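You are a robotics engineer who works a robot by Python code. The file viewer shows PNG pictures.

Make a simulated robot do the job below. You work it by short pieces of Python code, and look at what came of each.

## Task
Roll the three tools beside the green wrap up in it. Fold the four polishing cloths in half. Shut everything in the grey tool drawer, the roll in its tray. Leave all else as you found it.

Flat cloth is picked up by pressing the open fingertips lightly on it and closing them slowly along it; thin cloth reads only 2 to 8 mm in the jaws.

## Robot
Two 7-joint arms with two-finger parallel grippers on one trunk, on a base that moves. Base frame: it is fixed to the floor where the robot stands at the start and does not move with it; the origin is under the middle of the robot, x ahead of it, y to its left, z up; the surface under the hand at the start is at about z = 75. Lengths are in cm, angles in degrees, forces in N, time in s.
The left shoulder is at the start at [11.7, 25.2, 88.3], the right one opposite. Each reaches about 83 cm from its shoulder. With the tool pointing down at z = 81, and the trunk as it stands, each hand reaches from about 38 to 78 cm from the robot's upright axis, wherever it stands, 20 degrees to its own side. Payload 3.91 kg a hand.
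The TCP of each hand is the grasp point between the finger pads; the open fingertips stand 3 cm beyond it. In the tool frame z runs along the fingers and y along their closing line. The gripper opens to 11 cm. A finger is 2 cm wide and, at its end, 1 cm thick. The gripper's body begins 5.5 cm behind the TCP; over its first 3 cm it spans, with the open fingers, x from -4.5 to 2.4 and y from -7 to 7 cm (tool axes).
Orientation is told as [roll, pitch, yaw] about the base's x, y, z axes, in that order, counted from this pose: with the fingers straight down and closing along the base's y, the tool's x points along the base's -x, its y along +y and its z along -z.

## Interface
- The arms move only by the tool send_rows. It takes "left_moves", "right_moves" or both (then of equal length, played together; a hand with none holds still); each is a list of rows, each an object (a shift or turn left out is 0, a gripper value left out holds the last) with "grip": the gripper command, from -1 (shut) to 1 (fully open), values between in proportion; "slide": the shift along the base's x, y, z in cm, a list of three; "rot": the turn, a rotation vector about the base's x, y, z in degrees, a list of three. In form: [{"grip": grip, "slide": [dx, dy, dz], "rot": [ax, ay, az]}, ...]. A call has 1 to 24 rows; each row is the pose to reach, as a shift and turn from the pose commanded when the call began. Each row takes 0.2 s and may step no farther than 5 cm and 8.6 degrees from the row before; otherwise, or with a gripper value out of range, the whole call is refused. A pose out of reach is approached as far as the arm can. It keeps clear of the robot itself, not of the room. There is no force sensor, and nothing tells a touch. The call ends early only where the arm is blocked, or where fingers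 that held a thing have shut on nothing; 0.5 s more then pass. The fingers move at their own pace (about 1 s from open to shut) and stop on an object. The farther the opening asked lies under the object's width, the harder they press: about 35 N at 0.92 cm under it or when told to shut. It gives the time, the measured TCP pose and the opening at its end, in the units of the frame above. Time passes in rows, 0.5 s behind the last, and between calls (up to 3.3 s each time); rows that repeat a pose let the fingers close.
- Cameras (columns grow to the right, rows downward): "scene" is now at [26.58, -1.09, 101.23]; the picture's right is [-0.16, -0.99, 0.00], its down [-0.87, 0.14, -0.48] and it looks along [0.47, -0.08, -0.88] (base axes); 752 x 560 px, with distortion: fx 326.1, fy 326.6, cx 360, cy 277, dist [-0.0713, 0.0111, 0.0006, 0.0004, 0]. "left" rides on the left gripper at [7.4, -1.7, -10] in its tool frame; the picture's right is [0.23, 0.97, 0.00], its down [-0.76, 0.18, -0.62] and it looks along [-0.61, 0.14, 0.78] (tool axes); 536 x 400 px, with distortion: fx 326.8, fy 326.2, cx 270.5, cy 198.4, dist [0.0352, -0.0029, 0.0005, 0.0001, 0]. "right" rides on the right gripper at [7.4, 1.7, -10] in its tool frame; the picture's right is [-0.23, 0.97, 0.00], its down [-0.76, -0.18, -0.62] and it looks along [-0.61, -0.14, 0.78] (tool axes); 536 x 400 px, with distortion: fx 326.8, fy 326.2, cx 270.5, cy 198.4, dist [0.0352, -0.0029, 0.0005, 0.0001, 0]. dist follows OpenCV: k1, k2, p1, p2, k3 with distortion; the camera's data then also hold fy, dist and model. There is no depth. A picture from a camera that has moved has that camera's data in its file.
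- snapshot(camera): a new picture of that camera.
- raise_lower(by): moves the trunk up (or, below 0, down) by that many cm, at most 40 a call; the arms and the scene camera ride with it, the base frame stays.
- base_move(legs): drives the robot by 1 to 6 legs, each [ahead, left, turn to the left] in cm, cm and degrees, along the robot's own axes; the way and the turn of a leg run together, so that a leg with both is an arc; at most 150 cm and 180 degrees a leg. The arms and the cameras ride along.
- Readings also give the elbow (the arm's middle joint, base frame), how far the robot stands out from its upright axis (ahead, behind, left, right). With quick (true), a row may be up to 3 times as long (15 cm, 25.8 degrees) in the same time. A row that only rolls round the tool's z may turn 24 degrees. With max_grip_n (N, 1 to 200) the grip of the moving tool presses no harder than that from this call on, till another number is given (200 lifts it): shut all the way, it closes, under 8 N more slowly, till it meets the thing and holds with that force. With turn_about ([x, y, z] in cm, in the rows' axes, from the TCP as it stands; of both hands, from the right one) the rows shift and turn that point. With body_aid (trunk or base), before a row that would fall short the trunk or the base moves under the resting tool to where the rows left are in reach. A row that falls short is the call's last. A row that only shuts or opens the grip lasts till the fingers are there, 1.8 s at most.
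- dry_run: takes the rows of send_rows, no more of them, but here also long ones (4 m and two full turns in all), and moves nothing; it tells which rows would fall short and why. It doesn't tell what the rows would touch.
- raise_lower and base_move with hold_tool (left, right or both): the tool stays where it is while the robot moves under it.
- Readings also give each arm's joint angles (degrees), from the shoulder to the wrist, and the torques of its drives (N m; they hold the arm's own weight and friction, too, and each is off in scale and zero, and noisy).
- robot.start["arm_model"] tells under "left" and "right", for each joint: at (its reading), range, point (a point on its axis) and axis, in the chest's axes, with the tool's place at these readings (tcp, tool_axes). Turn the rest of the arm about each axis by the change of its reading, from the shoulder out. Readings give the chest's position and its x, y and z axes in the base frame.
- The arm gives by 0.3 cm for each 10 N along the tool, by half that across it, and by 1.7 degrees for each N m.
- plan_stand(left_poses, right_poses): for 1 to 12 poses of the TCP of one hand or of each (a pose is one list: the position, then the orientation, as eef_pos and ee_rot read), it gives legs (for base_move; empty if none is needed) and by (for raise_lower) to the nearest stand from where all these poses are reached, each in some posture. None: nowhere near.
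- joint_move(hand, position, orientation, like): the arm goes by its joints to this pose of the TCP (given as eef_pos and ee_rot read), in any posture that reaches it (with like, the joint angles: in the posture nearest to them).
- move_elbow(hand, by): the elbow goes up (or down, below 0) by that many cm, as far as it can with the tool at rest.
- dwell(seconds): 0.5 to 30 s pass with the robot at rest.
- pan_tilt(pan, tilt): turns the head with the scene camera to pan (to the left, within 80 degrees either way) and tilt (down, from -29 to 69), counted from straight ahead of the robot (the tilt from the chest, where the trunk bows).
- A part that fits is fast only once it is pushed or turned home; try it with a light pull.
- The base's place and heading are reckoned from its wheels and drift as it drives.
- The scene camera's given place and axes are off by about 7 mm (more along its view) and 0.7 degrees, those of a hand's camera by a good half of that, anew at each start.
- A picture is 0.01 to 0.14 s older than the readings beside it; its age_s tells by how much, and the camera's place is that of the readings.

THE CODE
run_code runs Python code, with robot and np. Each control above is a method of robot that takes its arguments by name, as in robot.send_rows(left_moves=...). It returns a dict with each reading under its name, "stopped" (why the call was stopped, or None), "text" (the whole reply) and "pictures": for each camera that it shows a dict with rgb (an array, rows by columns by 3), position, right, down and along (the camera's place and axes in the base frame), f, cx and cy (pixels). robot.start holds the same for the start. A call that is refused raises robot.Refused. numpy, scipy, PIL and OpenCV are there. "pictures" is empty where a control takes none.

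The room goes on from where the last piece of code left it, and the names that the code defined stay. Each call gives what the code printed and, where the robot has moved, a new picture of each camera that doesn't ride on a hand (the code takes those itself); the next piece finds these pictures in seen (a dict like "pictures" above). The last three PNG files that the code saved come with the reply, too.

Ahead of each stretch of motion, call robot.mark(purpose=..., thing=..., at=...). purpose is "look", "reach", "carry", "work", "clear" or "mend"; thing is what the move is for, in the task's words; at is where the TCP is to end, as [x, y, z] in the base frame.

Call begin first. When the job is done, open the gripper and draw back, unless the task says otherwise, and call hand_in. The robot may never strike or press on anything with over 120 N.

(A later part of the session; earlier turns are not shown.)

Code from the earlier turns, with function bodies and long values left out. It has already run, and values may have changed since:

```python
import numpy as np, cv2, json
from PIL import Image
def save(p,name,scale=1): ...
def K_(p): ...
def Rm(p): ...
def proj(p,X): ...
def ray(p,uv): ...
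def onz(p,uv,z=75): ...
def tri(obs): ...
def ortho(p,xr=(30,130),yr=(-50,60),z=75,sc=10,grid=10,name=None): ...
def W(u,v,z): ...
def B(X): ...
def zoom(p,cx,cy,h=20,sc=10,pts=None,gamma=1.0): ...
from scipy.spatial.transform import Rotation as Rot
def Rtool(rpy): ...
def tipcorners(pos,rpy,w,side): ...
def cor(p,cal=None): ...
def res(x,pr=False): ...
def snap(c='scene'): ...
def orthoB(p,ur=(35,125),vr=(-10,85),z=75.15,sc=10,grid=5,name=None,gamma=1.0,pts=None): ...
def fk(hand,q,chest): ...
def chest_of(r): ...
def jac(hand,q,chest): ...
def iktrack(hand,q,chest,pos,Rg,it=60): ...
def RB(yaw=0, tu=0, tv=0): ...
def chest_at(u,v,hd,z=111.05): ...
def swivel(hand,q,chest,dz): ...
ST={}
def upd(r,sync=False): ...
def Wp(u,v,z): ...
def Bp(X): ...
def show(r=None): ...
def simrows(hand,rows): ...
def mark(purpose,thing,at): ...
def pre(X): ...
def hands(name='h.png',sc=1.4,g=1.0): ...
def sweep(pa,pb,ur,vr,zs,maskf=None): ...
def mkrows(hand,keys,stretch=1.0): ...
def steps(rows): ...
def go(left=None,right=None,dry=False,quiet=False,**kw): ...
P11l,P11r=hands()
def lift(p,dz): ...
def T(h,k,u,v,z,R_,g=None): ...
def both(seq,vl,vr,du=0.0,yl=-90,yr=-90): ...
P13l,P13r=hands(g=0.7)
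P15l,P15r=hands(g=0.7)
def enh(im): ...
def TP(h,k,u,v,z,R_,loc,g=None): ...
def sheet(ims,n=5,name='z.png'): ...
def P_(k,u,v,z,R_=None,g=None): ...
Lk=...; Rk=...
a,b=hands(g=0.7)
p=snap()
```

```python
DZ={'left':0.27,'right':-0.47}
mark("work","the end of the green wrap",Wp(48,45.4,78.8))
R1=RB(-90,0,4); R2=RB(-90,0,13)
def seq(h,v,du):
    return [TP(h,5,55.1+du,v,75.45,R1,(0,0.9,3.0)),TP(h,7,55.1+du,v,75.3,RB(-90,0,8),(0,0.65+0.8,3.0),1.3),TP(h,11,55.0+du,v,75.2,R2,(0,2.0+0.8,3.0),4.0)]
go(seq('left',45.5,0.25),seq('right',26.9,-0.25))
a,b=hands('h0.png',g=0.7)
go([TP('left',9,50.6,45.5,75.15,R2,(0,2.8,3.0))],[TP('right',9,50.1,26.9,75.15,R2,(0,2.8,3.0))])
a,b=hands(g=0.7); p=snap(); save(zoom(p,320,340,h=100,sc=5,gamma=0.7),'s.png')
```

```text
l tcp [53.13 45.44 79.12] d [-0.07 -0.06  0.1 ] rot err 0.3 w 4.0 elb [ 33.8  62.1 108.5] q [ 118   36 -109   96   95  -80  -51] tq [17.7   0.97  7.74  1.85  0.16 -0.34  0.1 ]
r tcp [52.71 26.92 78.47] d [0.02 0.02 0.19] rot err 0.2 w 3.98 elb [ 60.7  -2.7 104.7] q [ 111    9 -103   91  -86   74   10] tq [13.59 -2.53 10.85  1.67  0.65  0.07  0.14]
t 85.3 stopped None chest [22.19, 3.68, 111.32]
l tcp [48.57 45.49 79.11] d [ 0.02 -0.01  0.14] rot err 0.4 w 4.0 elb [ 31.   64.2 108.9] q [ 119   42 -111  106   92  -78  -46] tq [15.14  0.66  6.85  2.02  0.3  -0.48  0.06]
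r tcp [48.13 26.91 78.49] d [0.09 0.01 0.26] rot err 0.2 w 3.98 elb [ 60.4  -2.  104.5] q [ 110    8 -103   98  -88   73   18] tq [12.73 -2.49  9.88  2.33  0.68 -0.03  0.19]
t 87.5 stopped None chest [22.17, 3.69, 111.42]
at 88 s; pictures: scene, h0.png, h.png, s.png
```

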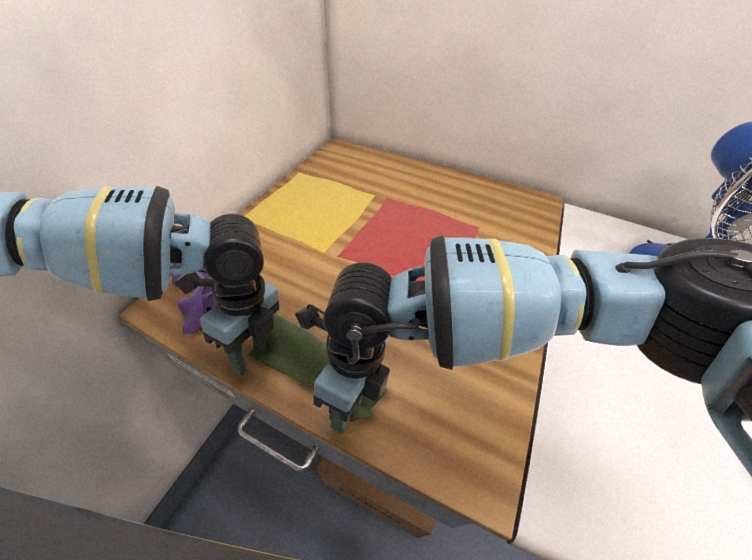

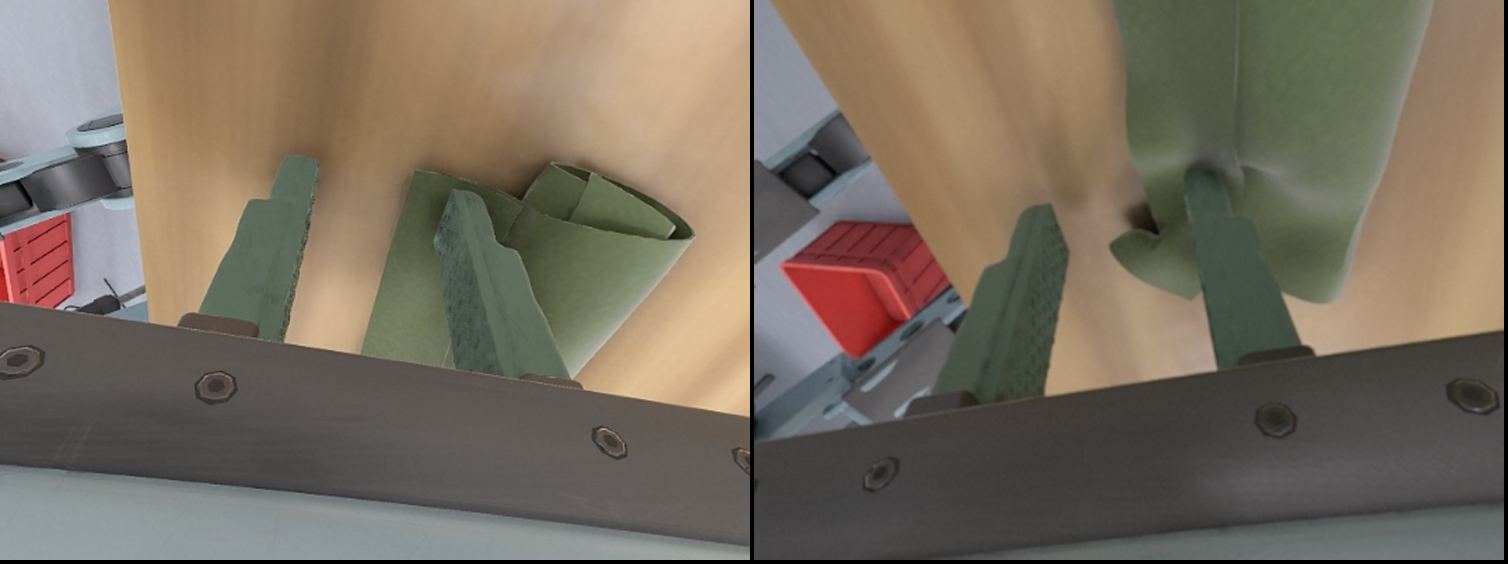

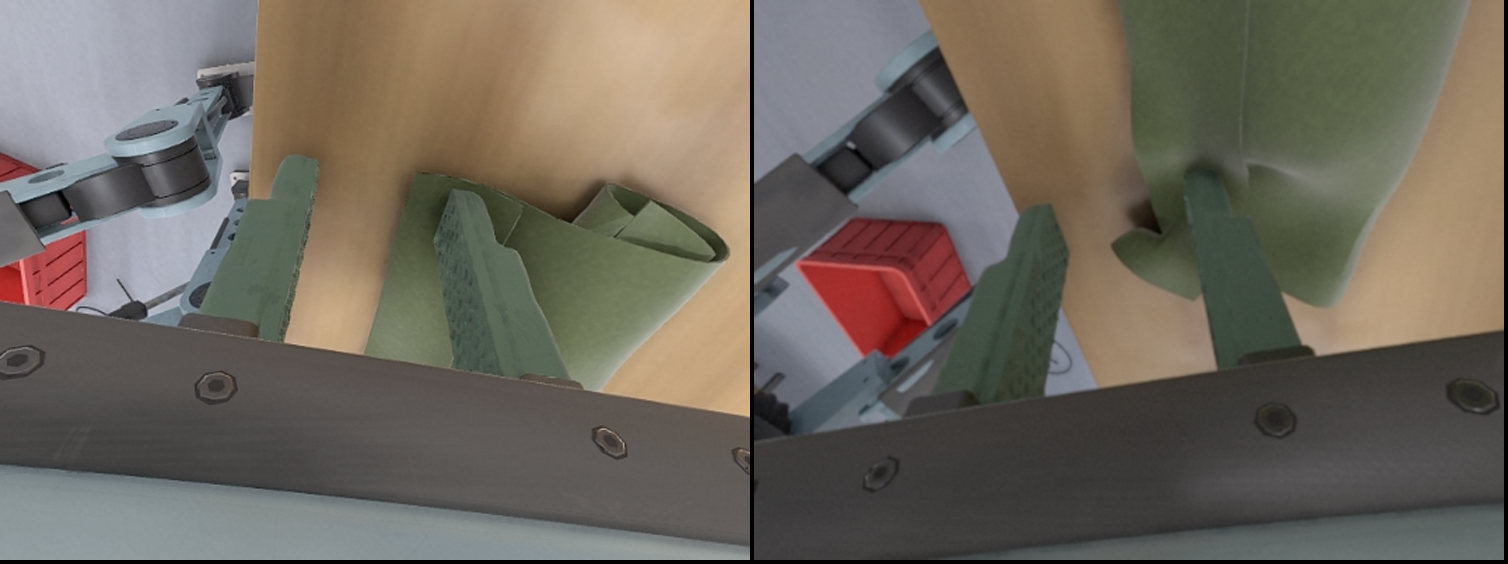

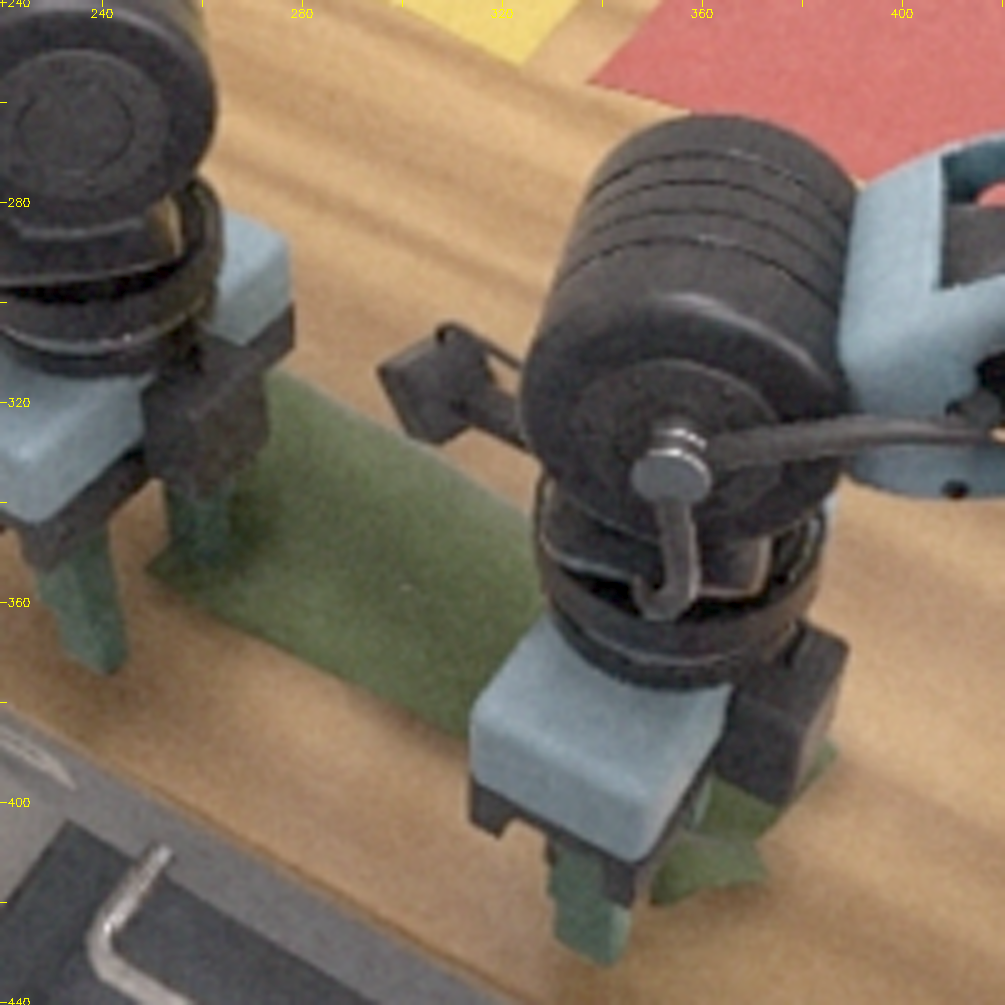

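```python
PA_l,PA_r=a,b
mark("reach","the roll",Wp(55,35.5,83))
go([P_(3,48.8,45.8,82.5),P_(12,62,56,87,RB(-90),4.3)],[P_(3,48.3,26.9,82),P_(12,54.5,27.5,86,RB(-90),7.5)])
a,b=hands(g=0.7); p=snap(); save(zoom(p,310,350,h=100,sc=5,gamma=0.7),'s.png')
sheet([enh(orthoB(p,ur=(44,64),vr=(20,52),sc=24,grid=2,z=76)),enh(orthoB(lift(b,0.5),ur=(44,64),vr=(20,40),sc=24,grid=2,z=76))],2)
```

```text
l tcp [61.95 56.03 87.01] d [-0.05  0.03  0.01] rot err 0.2 w 4.31 elb [ 32.5  63.2 111.6] q [ 124   39 -105   78   96  -79  -71] tq [20.17 -0.73  8.54  0.21 -0.09  0.05  0.15]
r tcp [54.56 27.5  86.05] d [0.06 0.   0.05] rot err 0.2 w 7.5 elb [ 61.   -2.1 110.9] q [ 122    8 -101   97  -89   79   18] tq [15.35 -0.57 11.88  1.29  0.19 -0.01  0.2 ]
t 90.7 stopped None chest [22.24, 3.68, 111.34]
at 91 s; pictures: scene, h.png, s.png, z.png
```

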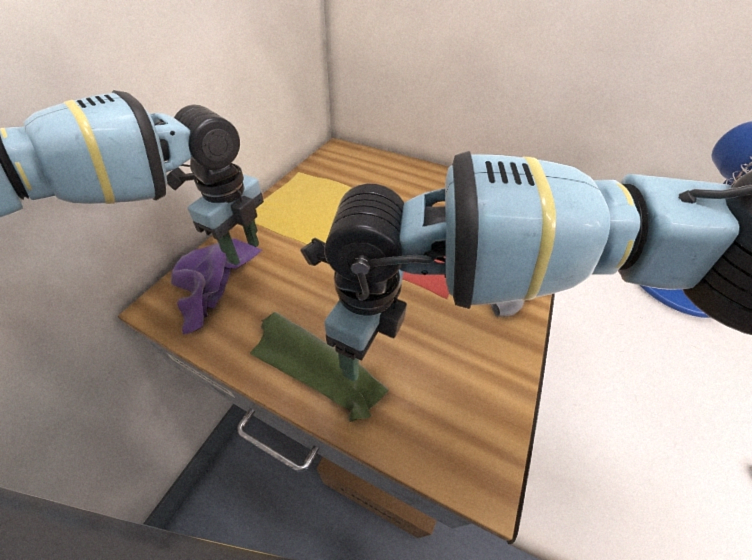

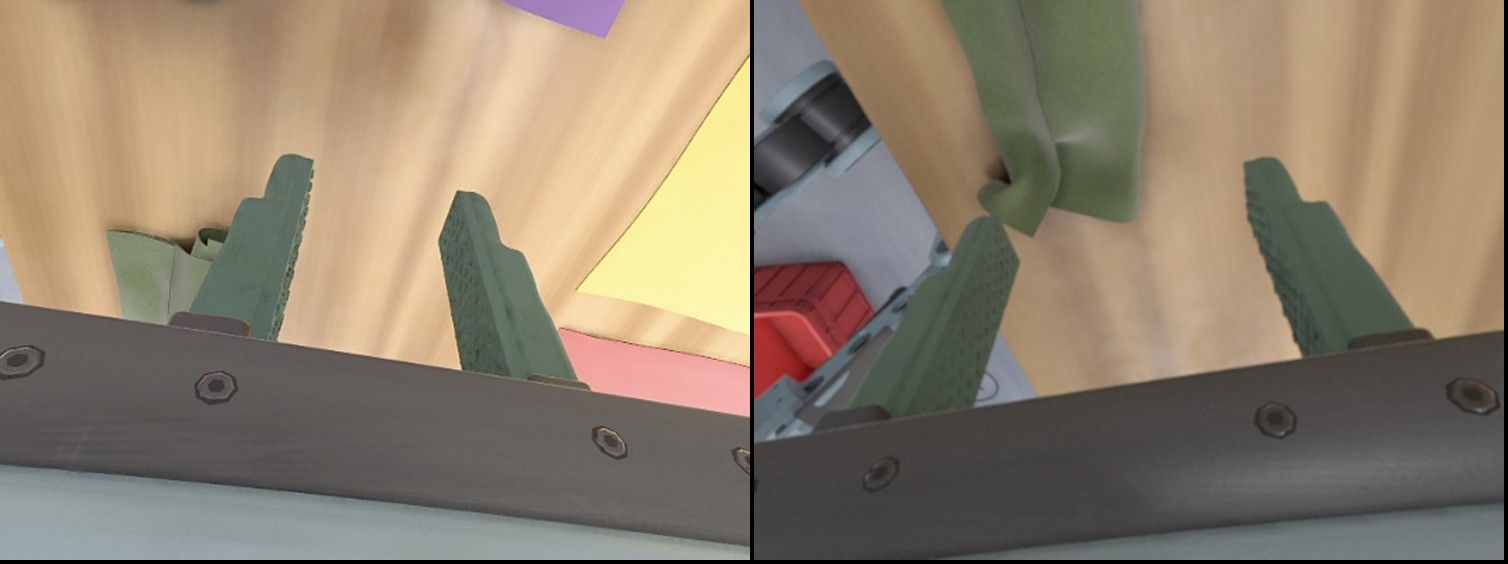

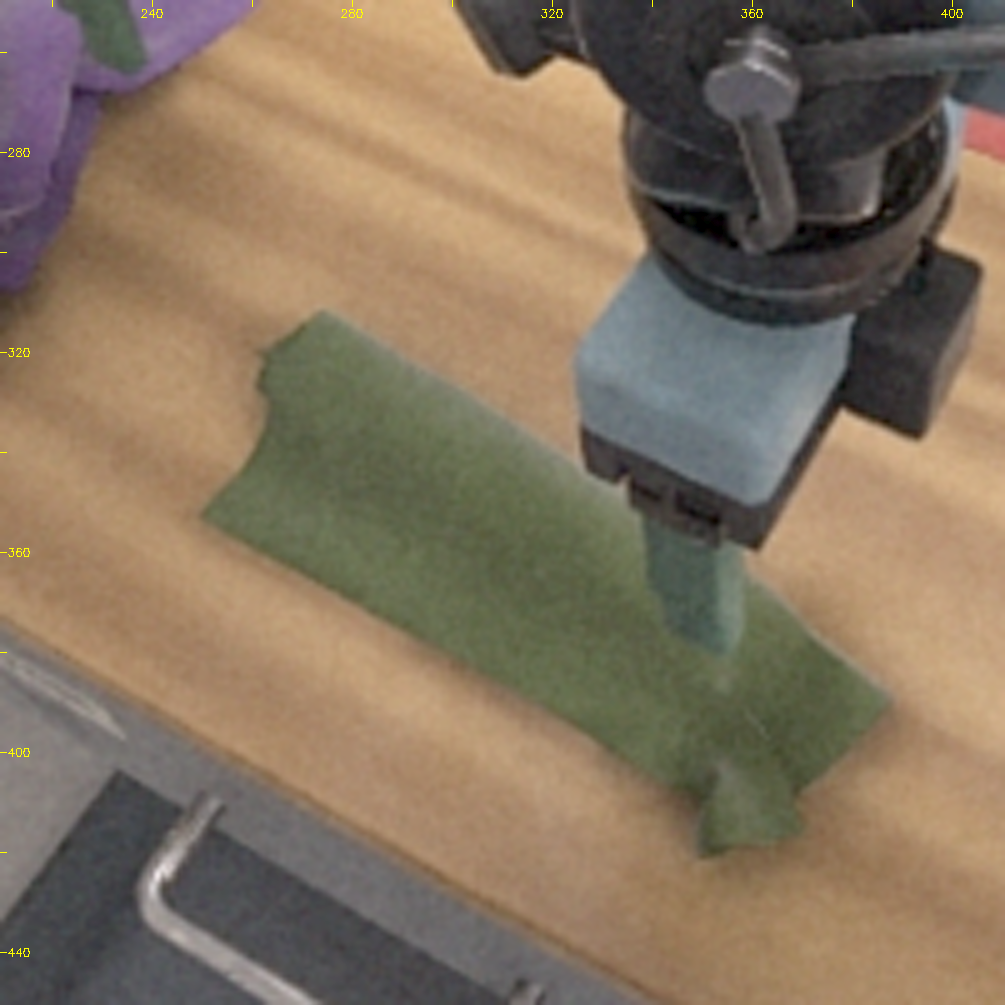

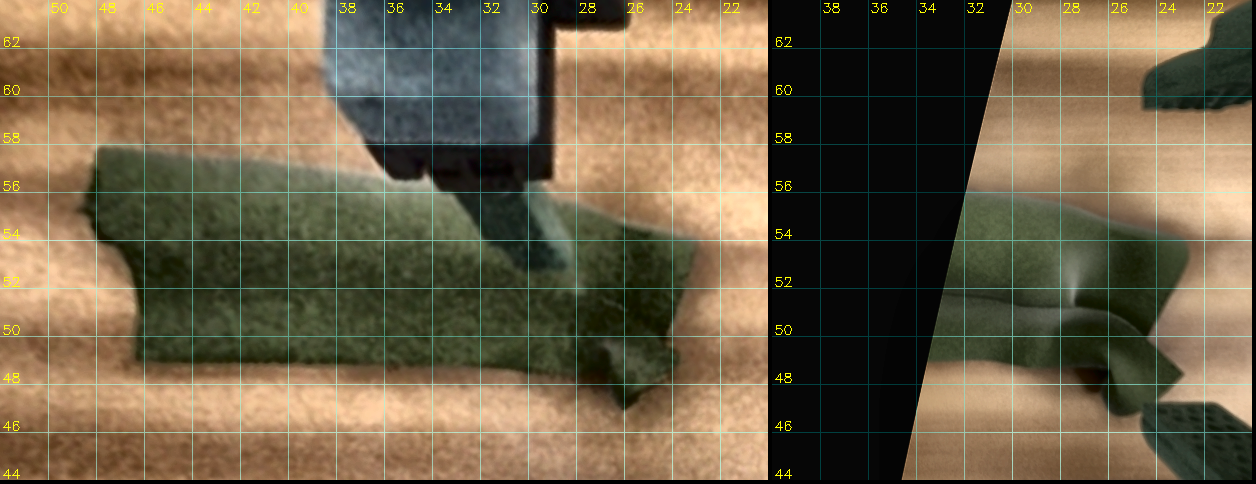

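```python
sheet([zoom(P11l,70,110,h=110,sc=3,gamma=0.7),zoom(PA_l,100,130,h=110,sc=3,gamma=0.7),zoom(P13l,60,150,h=110,sc=3,gamma=0.7),zoom(P11r,80,160,h=110,sc=3,gamma=0.7),zoom(PA_r,100,110,h=110,sc=3,gamma=0.7),zoom(P15r,110,200,h=110,sc=3,gamma=0.7)],3)
def robf(X):
    x0,y0,h=ST['robot x, y, heading']; return Rot.from_euler('z',-h,degrees=True).apply(np.array(X)-[x0,y0,0])
X,e=tri([(P11l,(14,96)),(PA_l,(106,93))]); print(robf(X),Bp(X),e)
X,e=tri([(P11l,(38,128)),(PA_l,(125,125)),(P11r,(52,92)),(PA_r,(128,55))]); print(robf(X),Bp(X),e)
```

```text
[10.98 15.6  45.85] [19.11 28.63 45.85] [array([ 0.1, -0.2]), array([-0.1,  0.1])]
[14.26 12.13 49.28] [23.35 26.44 49.28] [array([1.4, 2. ]), array([-4.8, -1.1]), array([ 1.3, -4.5]), array([2.3, 1.7])]
at 91 s; pictures: z.png
```

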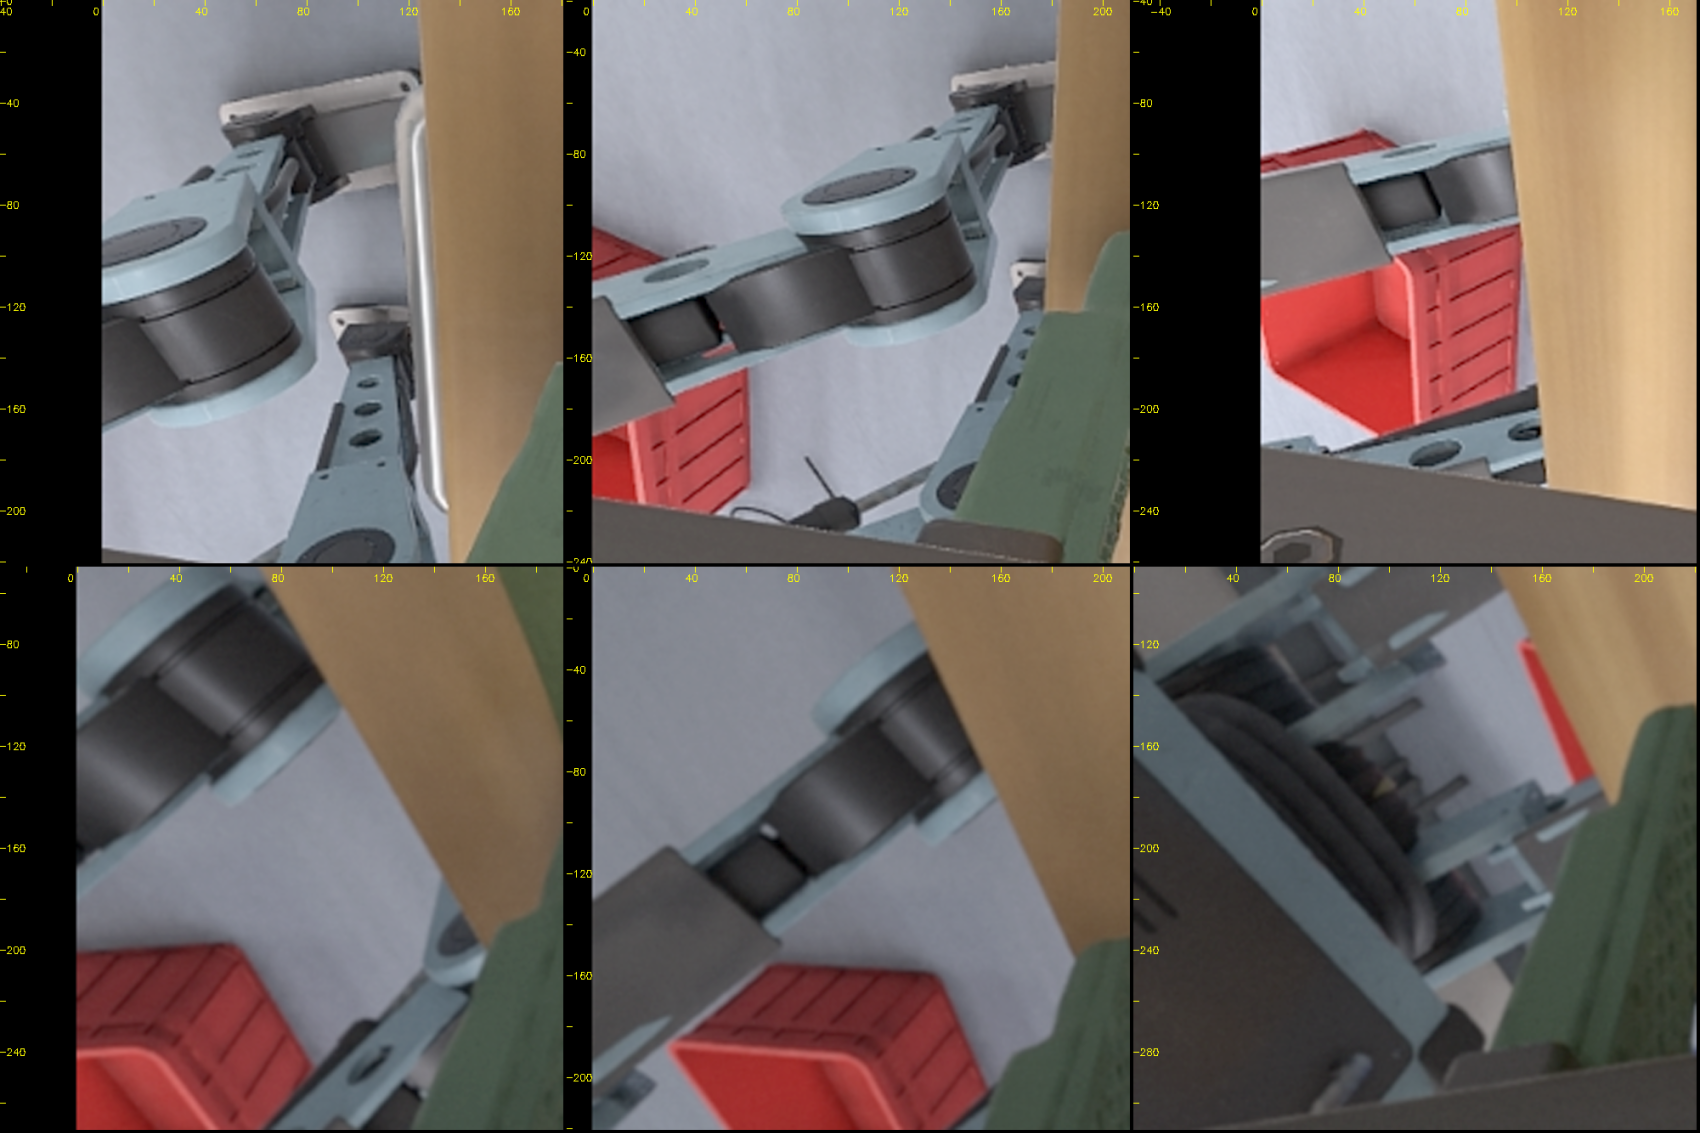

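```python
mark("reach","the roll",Wp(54.4,36.2,78.2))
go(right=[T('right',6,54.4,36,78.8,RB(-96),6.6),T('right',10,54.4,36.2,75.6,RB(-96))])
b0=snap('right')
go(right=[(3,None,None,0)],max_grip_n=18)
b1=snap('right')
sheet([b0['rgb'],b1['rgb']],2,'h0.png')
```

```text
l tcp [62.   56.03 87.06] d [-0.    0.03  0.06] rot err 0.1 w 4.31 elb [ 32.5  63.1 111.7] q [ 124   39 -105   78   96  -79  -71] tq [19.54  0.04  8.11  0.74  0.06 -0.09  0.08]
r tcp [54.36 36.21 78.2 ] d [-0.04  0.01  0.07] rot err 0.3 w 6.58 elb [ 56.8   6.5 105.3] q [ 112   -8 -104   72  -93   75   16] tq [15.25 -2.07 10.56  1.56  0.11 -0.04  0.21]
t 93.1 stopped None chest [22.23, 3.68, 111.34]
l tcp [61.98 55.98 87.06] d [-0.02 -0.02  0.06] rot err 0.1 w 4.31 elb [ 32.5  63.2 111.7] q [ 124   39 -105   78   96  -79  -71] tq [19.81 -0.12  8.41  0.78 -0.03 -0.05  0.1 ]
r tcp [54.37 36.25 78.4 ] d [-0.03  0.05  0.27] rot err 0.3 w 2.49 elb [ 56.7   6.6 105.4] q [ 112   -8 -104   72  -93   75   16] tq [13.88 -1.55  8.54  1.49 -0.08 -0.01  0.24]
t 96.2 stopped None chest [22.18, 3.67, 111.32]
at 97 s; pictures: scene, h0.png
```

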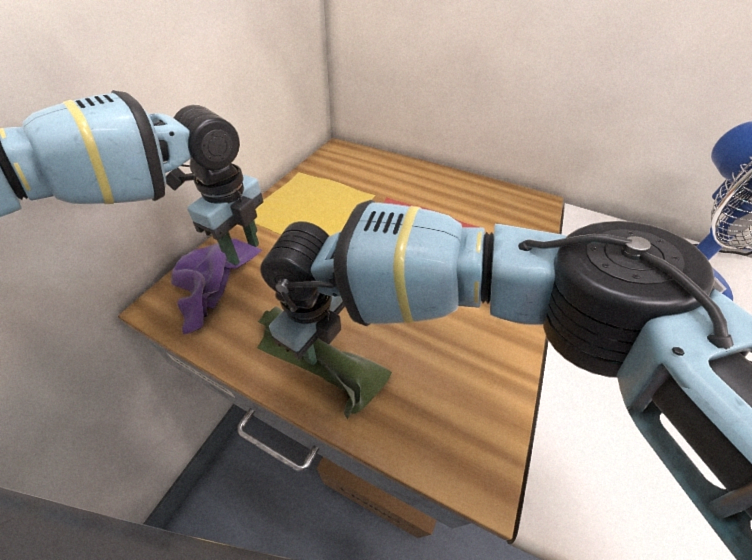

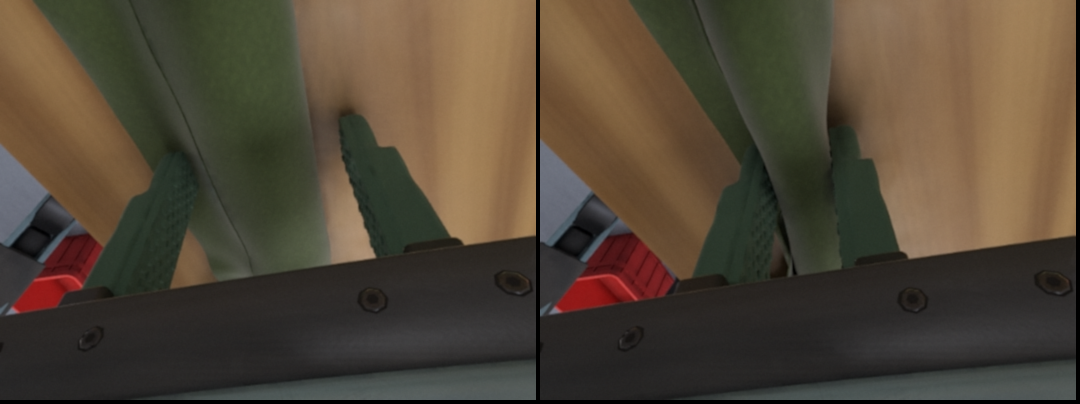

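```python
mark("carry","the roll",Wp(56,33,85))
go(right=[T('right',8,56,34,82.5,RB(-92))])
a,b=hands(g=0.7); p=snap(); save(zoom(p,320,330,h=100,sc=5,gamma=0.6),'s.png')
```

```text
l tcp [62.02 56.   87.03] d [0.02 0.   0.03] rot err 0.1 w 4.31 elb [ 32.5  63.2 111.7] q [ 124   39 -105   78   96  -79  -71] tq [19.92 -0.35  8.38  0.74  0.01 -0.08  0.13]
r tcp [55.95 34.01 85.13] d [-0.05  0.01  0.1 ] rot err 0.2 w 2.44 elb [ 58.8   3.6 109.3] q [ 119   -2 -100   80  -89   80   13] tq [16.53 -1.18 11.96  1.07  0.27  0.14  0.22]
t 98.9 stopped None chest [22.23, 3.67, 111.32]
at 99 s; pictures: scene, h.png, s.png
```

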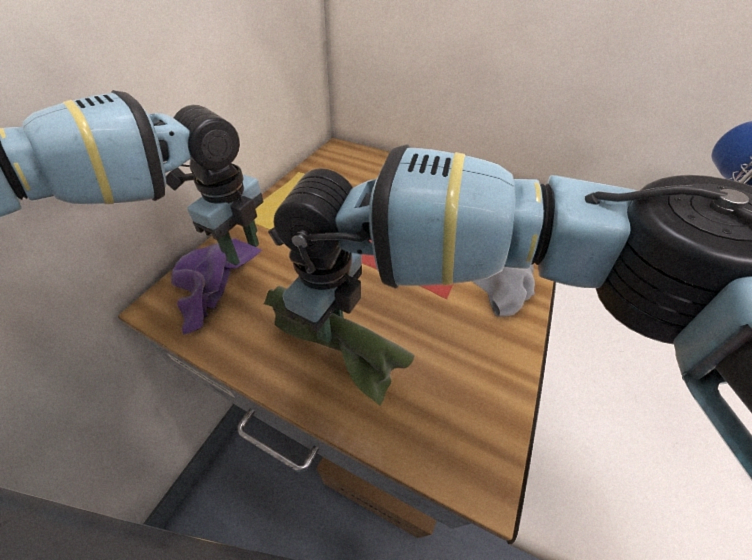

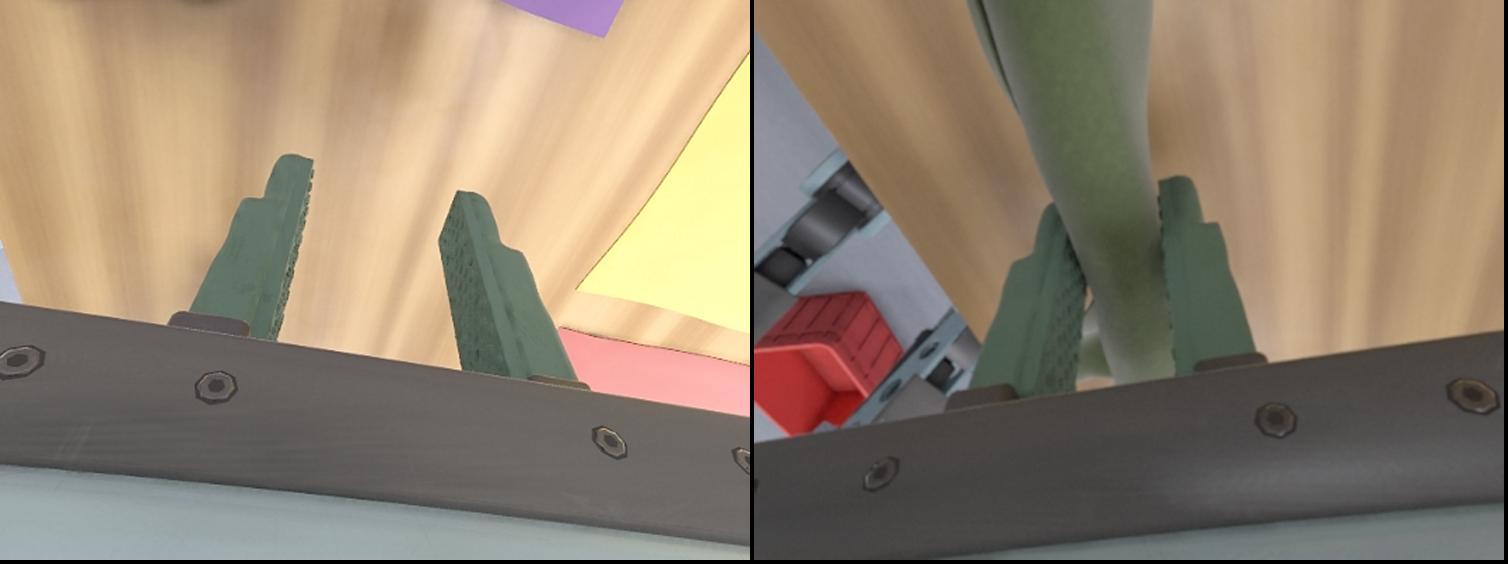

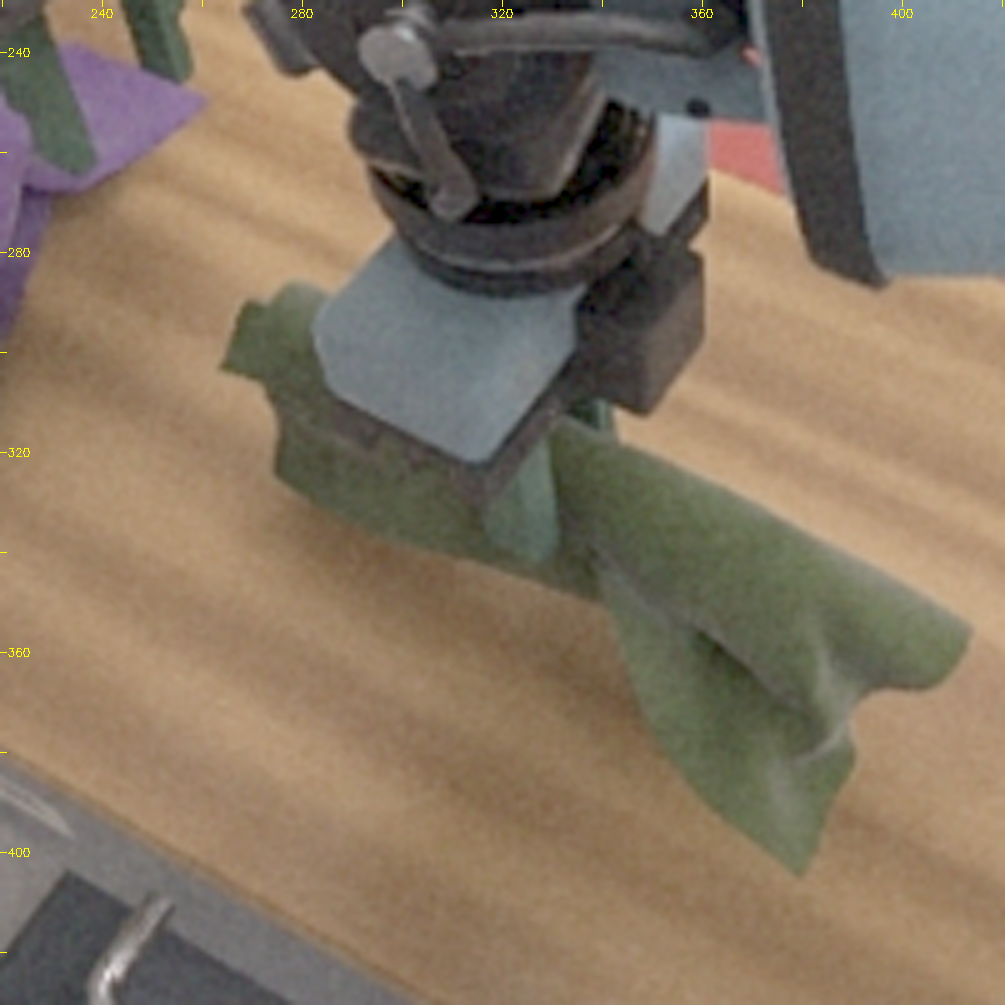

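```python
mark("mend","the roll",Wp(60,30,78.3))
go(right=[T('right',4,57,32.5,79.0,RB(-90)),T('right',10,60.5,31,75.75,RB(-90))])
go(right=[(5,None,None,5.6),(6,None,None,None)],quiet=True)
b0=snap('right'); p=snap(); save(zoom(p,340,330,h=100,sc=5,gamma=0.6),'s.png'); save(b0,'h.png',1.6)
```

```text
l tcp [61.99 56.   87.06] d [-0.01  0.    0.06] rot err 0.1 w 4.31 elb [ 32.5  63.2 111.6] q [ 124   39 -105   78   96  -79  -71] tq [19.43 -0.28  8.71  0.58  0.03 -0.01  0.12]
r tcp [60.45 31.   78.5 ] d [-0.05 -0.    0.22] rot err 0.3 w 2.44 elb [ 59.6   1.4 106.1] q [ 114    2 -105   76  -92   74    4] tq [15.16 -1.75  9.79  0.32  0.02  0.02  0.13]
t 101.5 stopped None chest [22.21, 3.68, 111.25]
at 108 s; pictures: scene, s.png, h.png
```

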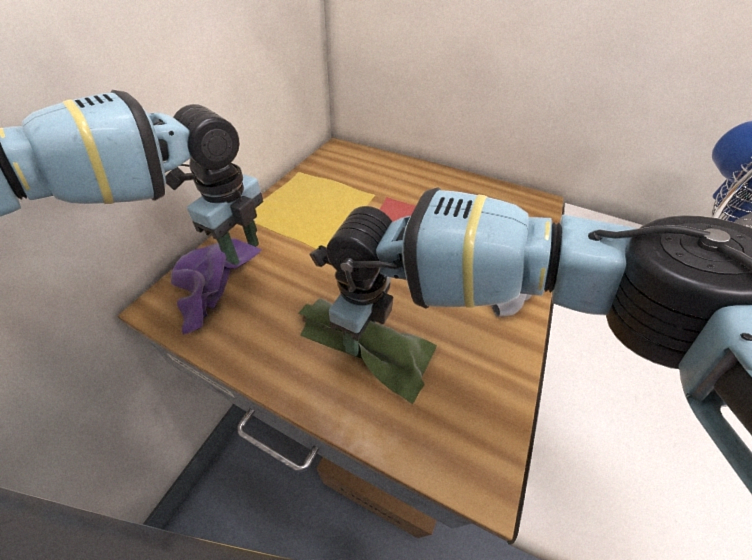

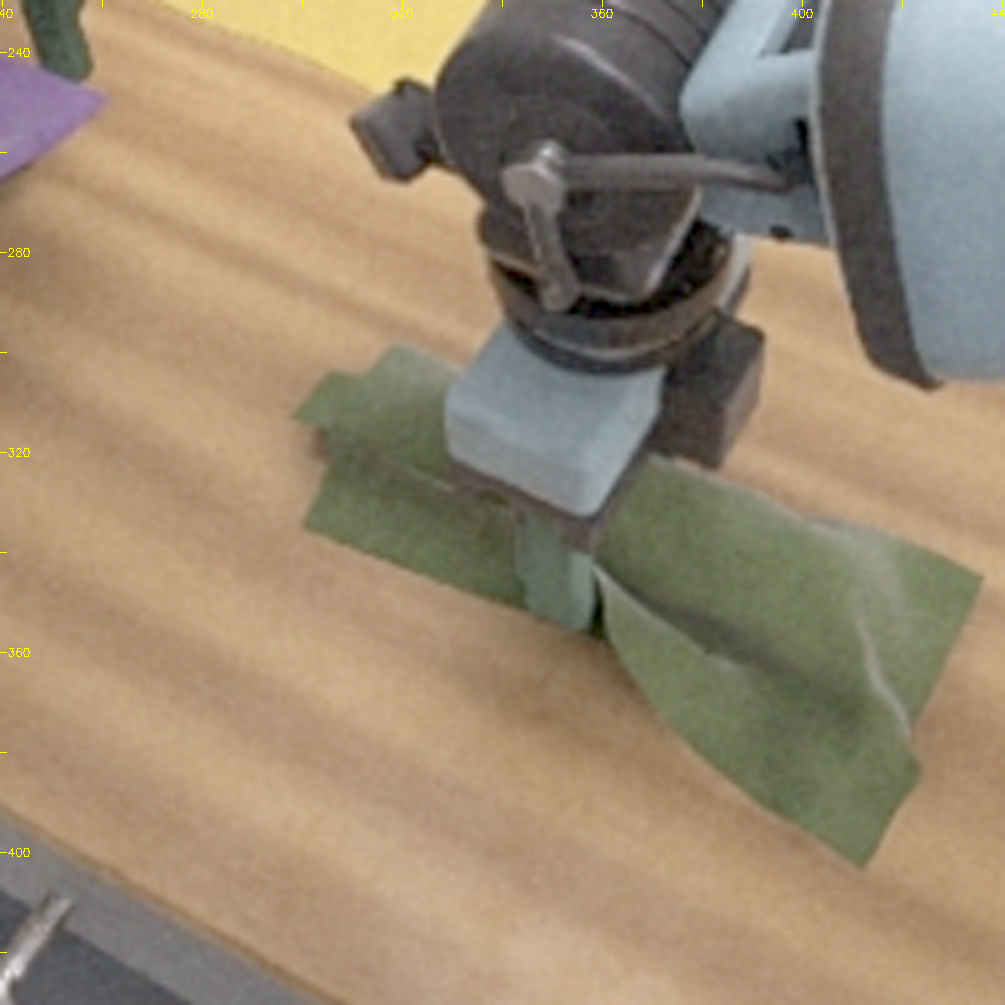

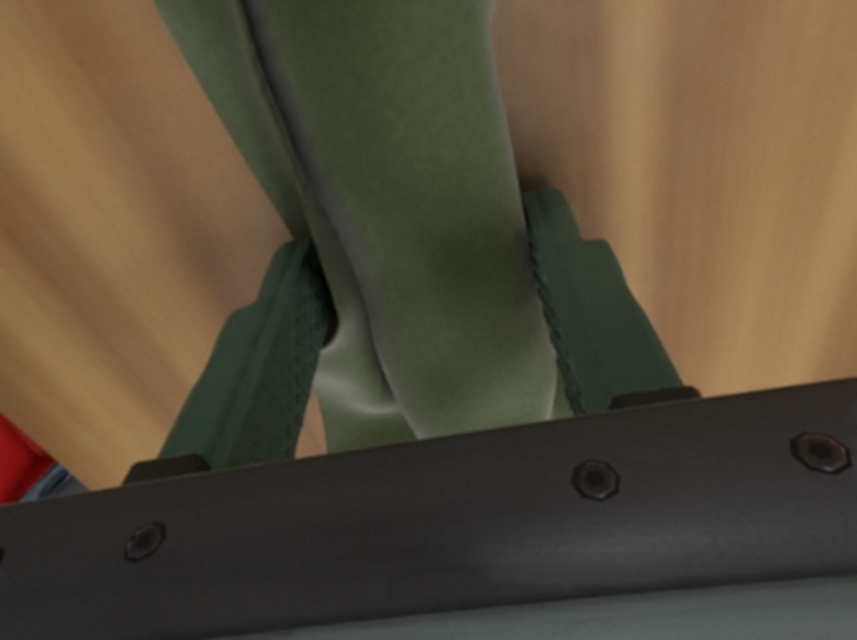

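```python
go(right=[T('right',3,59.6,31,76.0,RB(-90),8.0),T('right',6,58.8,31,76.6,RB(-90),10.5)])
b0=snap('right'); p=snap(); save(zoom(p,350,335,h=100,sc=5,gamma=0.6),'s.png'); save(b0,'h.png',1.6)
```

```text
l tcp [62.02 56.   87.03] d [0.02 0.   0.03] rot err 0.1 w 4.31 elb [ 32.5  63.2 111.6] q [ 124   39 -105   78   96  -79  -71] tq [19.93 -0.27  8.39  1.04  0.02 -0.1   0.06]
r tcp [58.82 31.03 79.13] d [0.02 0.03 0.  ] rot err 0.2 w 10.5 elb [ 59.6   1.3 106.5] q [ 114    2 -105   79  -92   74    8] tq [16.   -2.29 11.49  1.26  0.25  0.04  0.22]
t 109.8 stopped None chest [22.25, 3.68, 111.24]
at 110 s; pictures: scene, s.png, h.png
```

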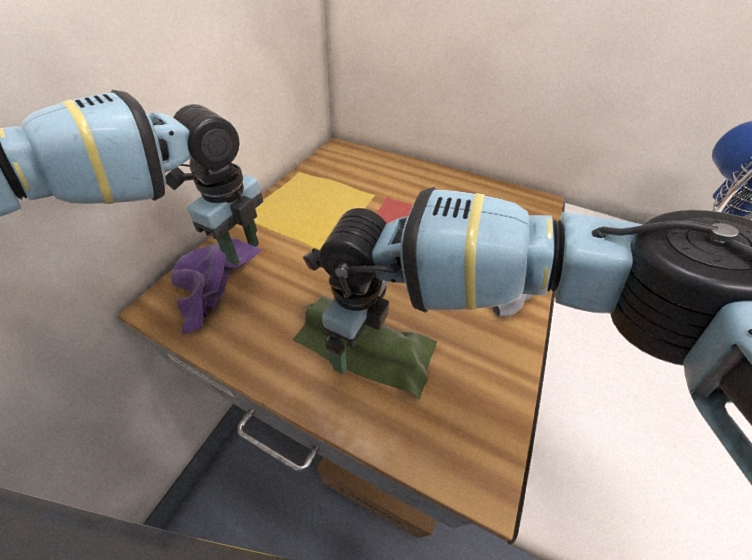

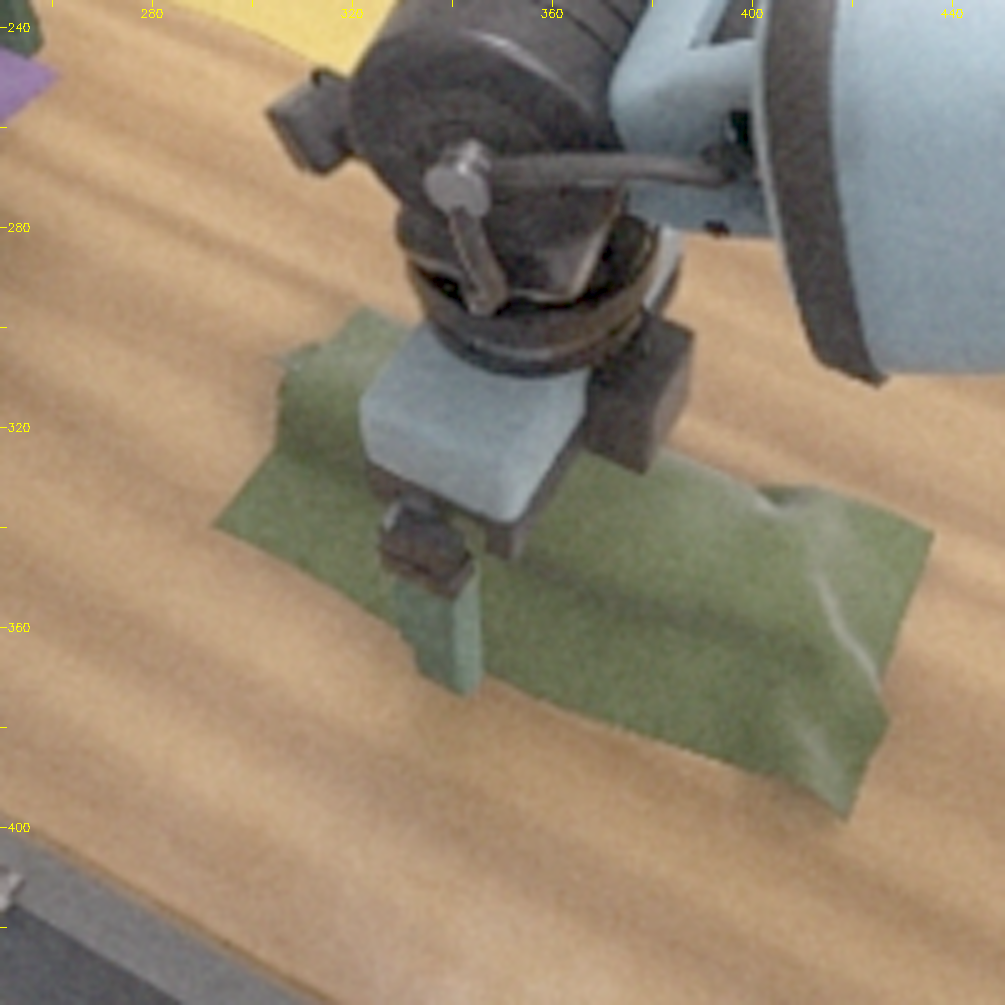

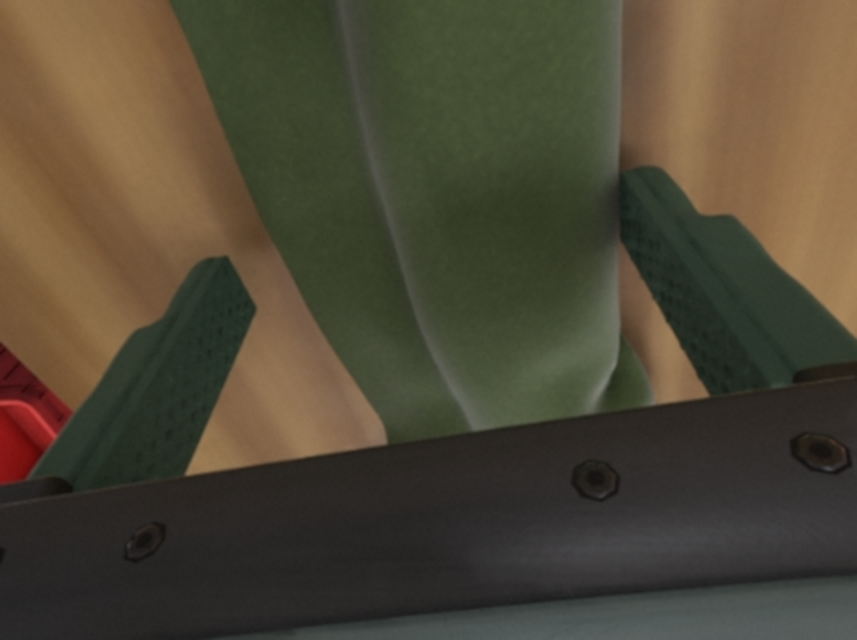

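```python
sheet([enh(orthoB(p,ur=(50,68),vr=(14,46),sc=24,grid=2,z=75.6)),enh(orthoB(lift(b0,0.5),ur=(50,68),vr=(18,40),sc=24,grid=2,z=76.3))],2)
```

```text
at 110 s; pictures: z.png
```

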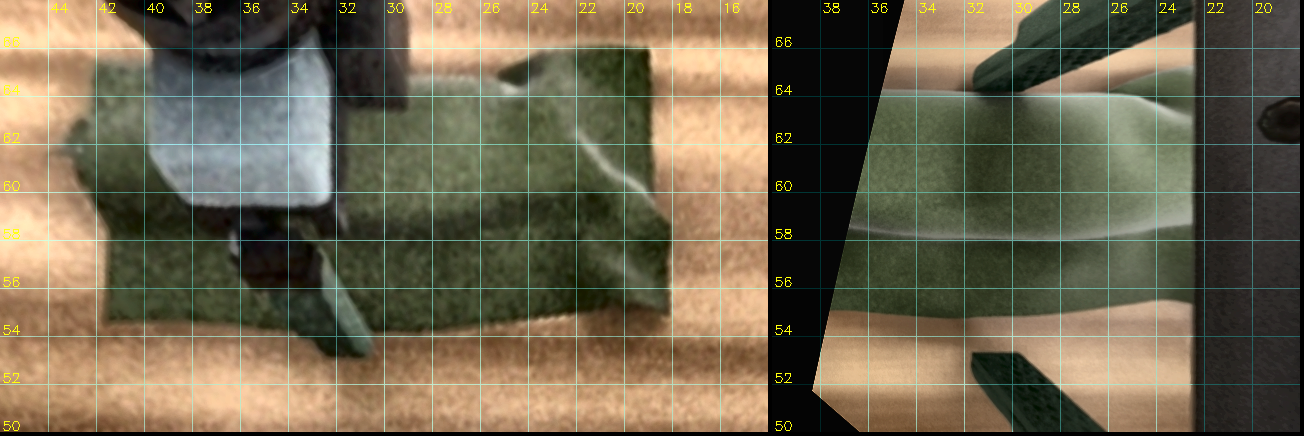

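```python
import time,datetime; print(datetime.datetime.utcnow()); t0=time.time()
mark("reach","the roll",Wp(61.1,31,78.3))
go(right=[T('right',3,60.6,31,76.5,RB(-90),8.2),T('right',6,61.1,31,75.7,RB(-90),7.2)],quiet=True)
go(right=[(1,None,None,0),(3,None,None,None)],max_grip_n=7)
b1=snap('right')
mark("carry","the roll",Wp(57,6.5,78.4))
go(right=[T('right',7,60.5,29,82,RB(-85))])
b0=snap('right'); p=snap(); save(zoom(p,370,325,h=100,sc=5,gamma=0.6),'s.png'); sheet([b1['rgb'],b0['rgb']],2,'h.png'); print(time.time()-t0)
```

```text
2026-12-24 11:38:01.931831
l tcp [62.01 56.   87.04] d [0.01 0.   0.04] rot err 0.1 w 4.31 elb [ 32.5  63.2 111.6] q [ 124   39 -105   78   96  -79  -71] tq [19.4   0.12  8.65  0.45 -0.04 -0.14  0.16]
r tcp [61.09 31.07 78.36] d [-0.01  0.07  0.13] rot err 0.2 w 3.56 elb [ 59.5   1.3 105.9] q [ 113    2 -105   74  -92   74    3] tq [16.   -1.38 10.08  1.11  0.15  0.01  0.13]
t 114.8 stopped None chest [22.23, 3.68, 111.24]
NOTE ['stopped in row 5 (right hand): the held thing left the tool; the commanded pose is now the measured one']
STOPPED stopped in row 5 (right hand): the held thing left the tool; the commanded pose is now the measured one
l tcp [62.02 56.   87.03] d [0. 0. 0.] rot err 0.0 w 4.31 elb [ 32.5  63.2 111.6] q [ 124   39 -105   78   96  -79  -71] tq [19.8  -0.04  8.5   1.09  0.   -0.13  0.15]
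r tcp [60.72 29.58 82.56] d [0. 0. 0.] rot err 0.0 w 2.04 elb [ 60.5  -0.6 108.4] q [ 118    6 -103   82  -90   77    2] tq [17.01 -1.29 11.25  1.31  0.12 -0.09  0.19]
t 116.7 stopped stopped in row 5 (right hand): the held thing left the tool; the commanded pose is now the measured one chest [22.25, 3.68, 111.24]
Traceback (most recent call last):
  File "code52", line 8, in <module>
    go(right=[T('right',7,60.5,29,82,RB(-85))])
    ~~^^^^^^^^^^^^^^^^^^^^^^^^^^^^^^^^^^^^^^^^^
  File "code24", line 47, in go
    print('STOPPED',r['stopped']); upd(r,True); show(); raise RuntimeError('stopped')
                                                        ^^^^^^^^^^^^^^^^^^^^^^^^^^^^^
RuntimeError: stopped
at 117 s; pictures: scene
```

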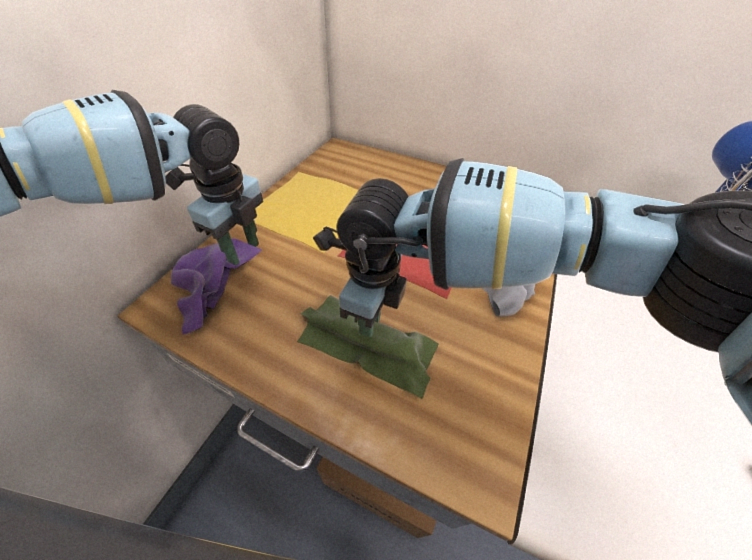

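```python
b0=snap('right'); p=snap(); save(zoom(p,370,335,h=100,sc=5,gamma=0.6),'s.png'); sheet([b1['rgb'],b0['rgb']],2,'h.png')
sheet([enh(orthoB(p,ur=(50,68),vr=(14,46),sc=24,grid=2,z=75.8)),enh(orthoB(lift(b0,0.5),ur=(50,68),vr=(18,40),sc=24,grid=2,z=76.3))],2)
```

```text
at 118 s; pictures: s.png, h.png, z.png
```

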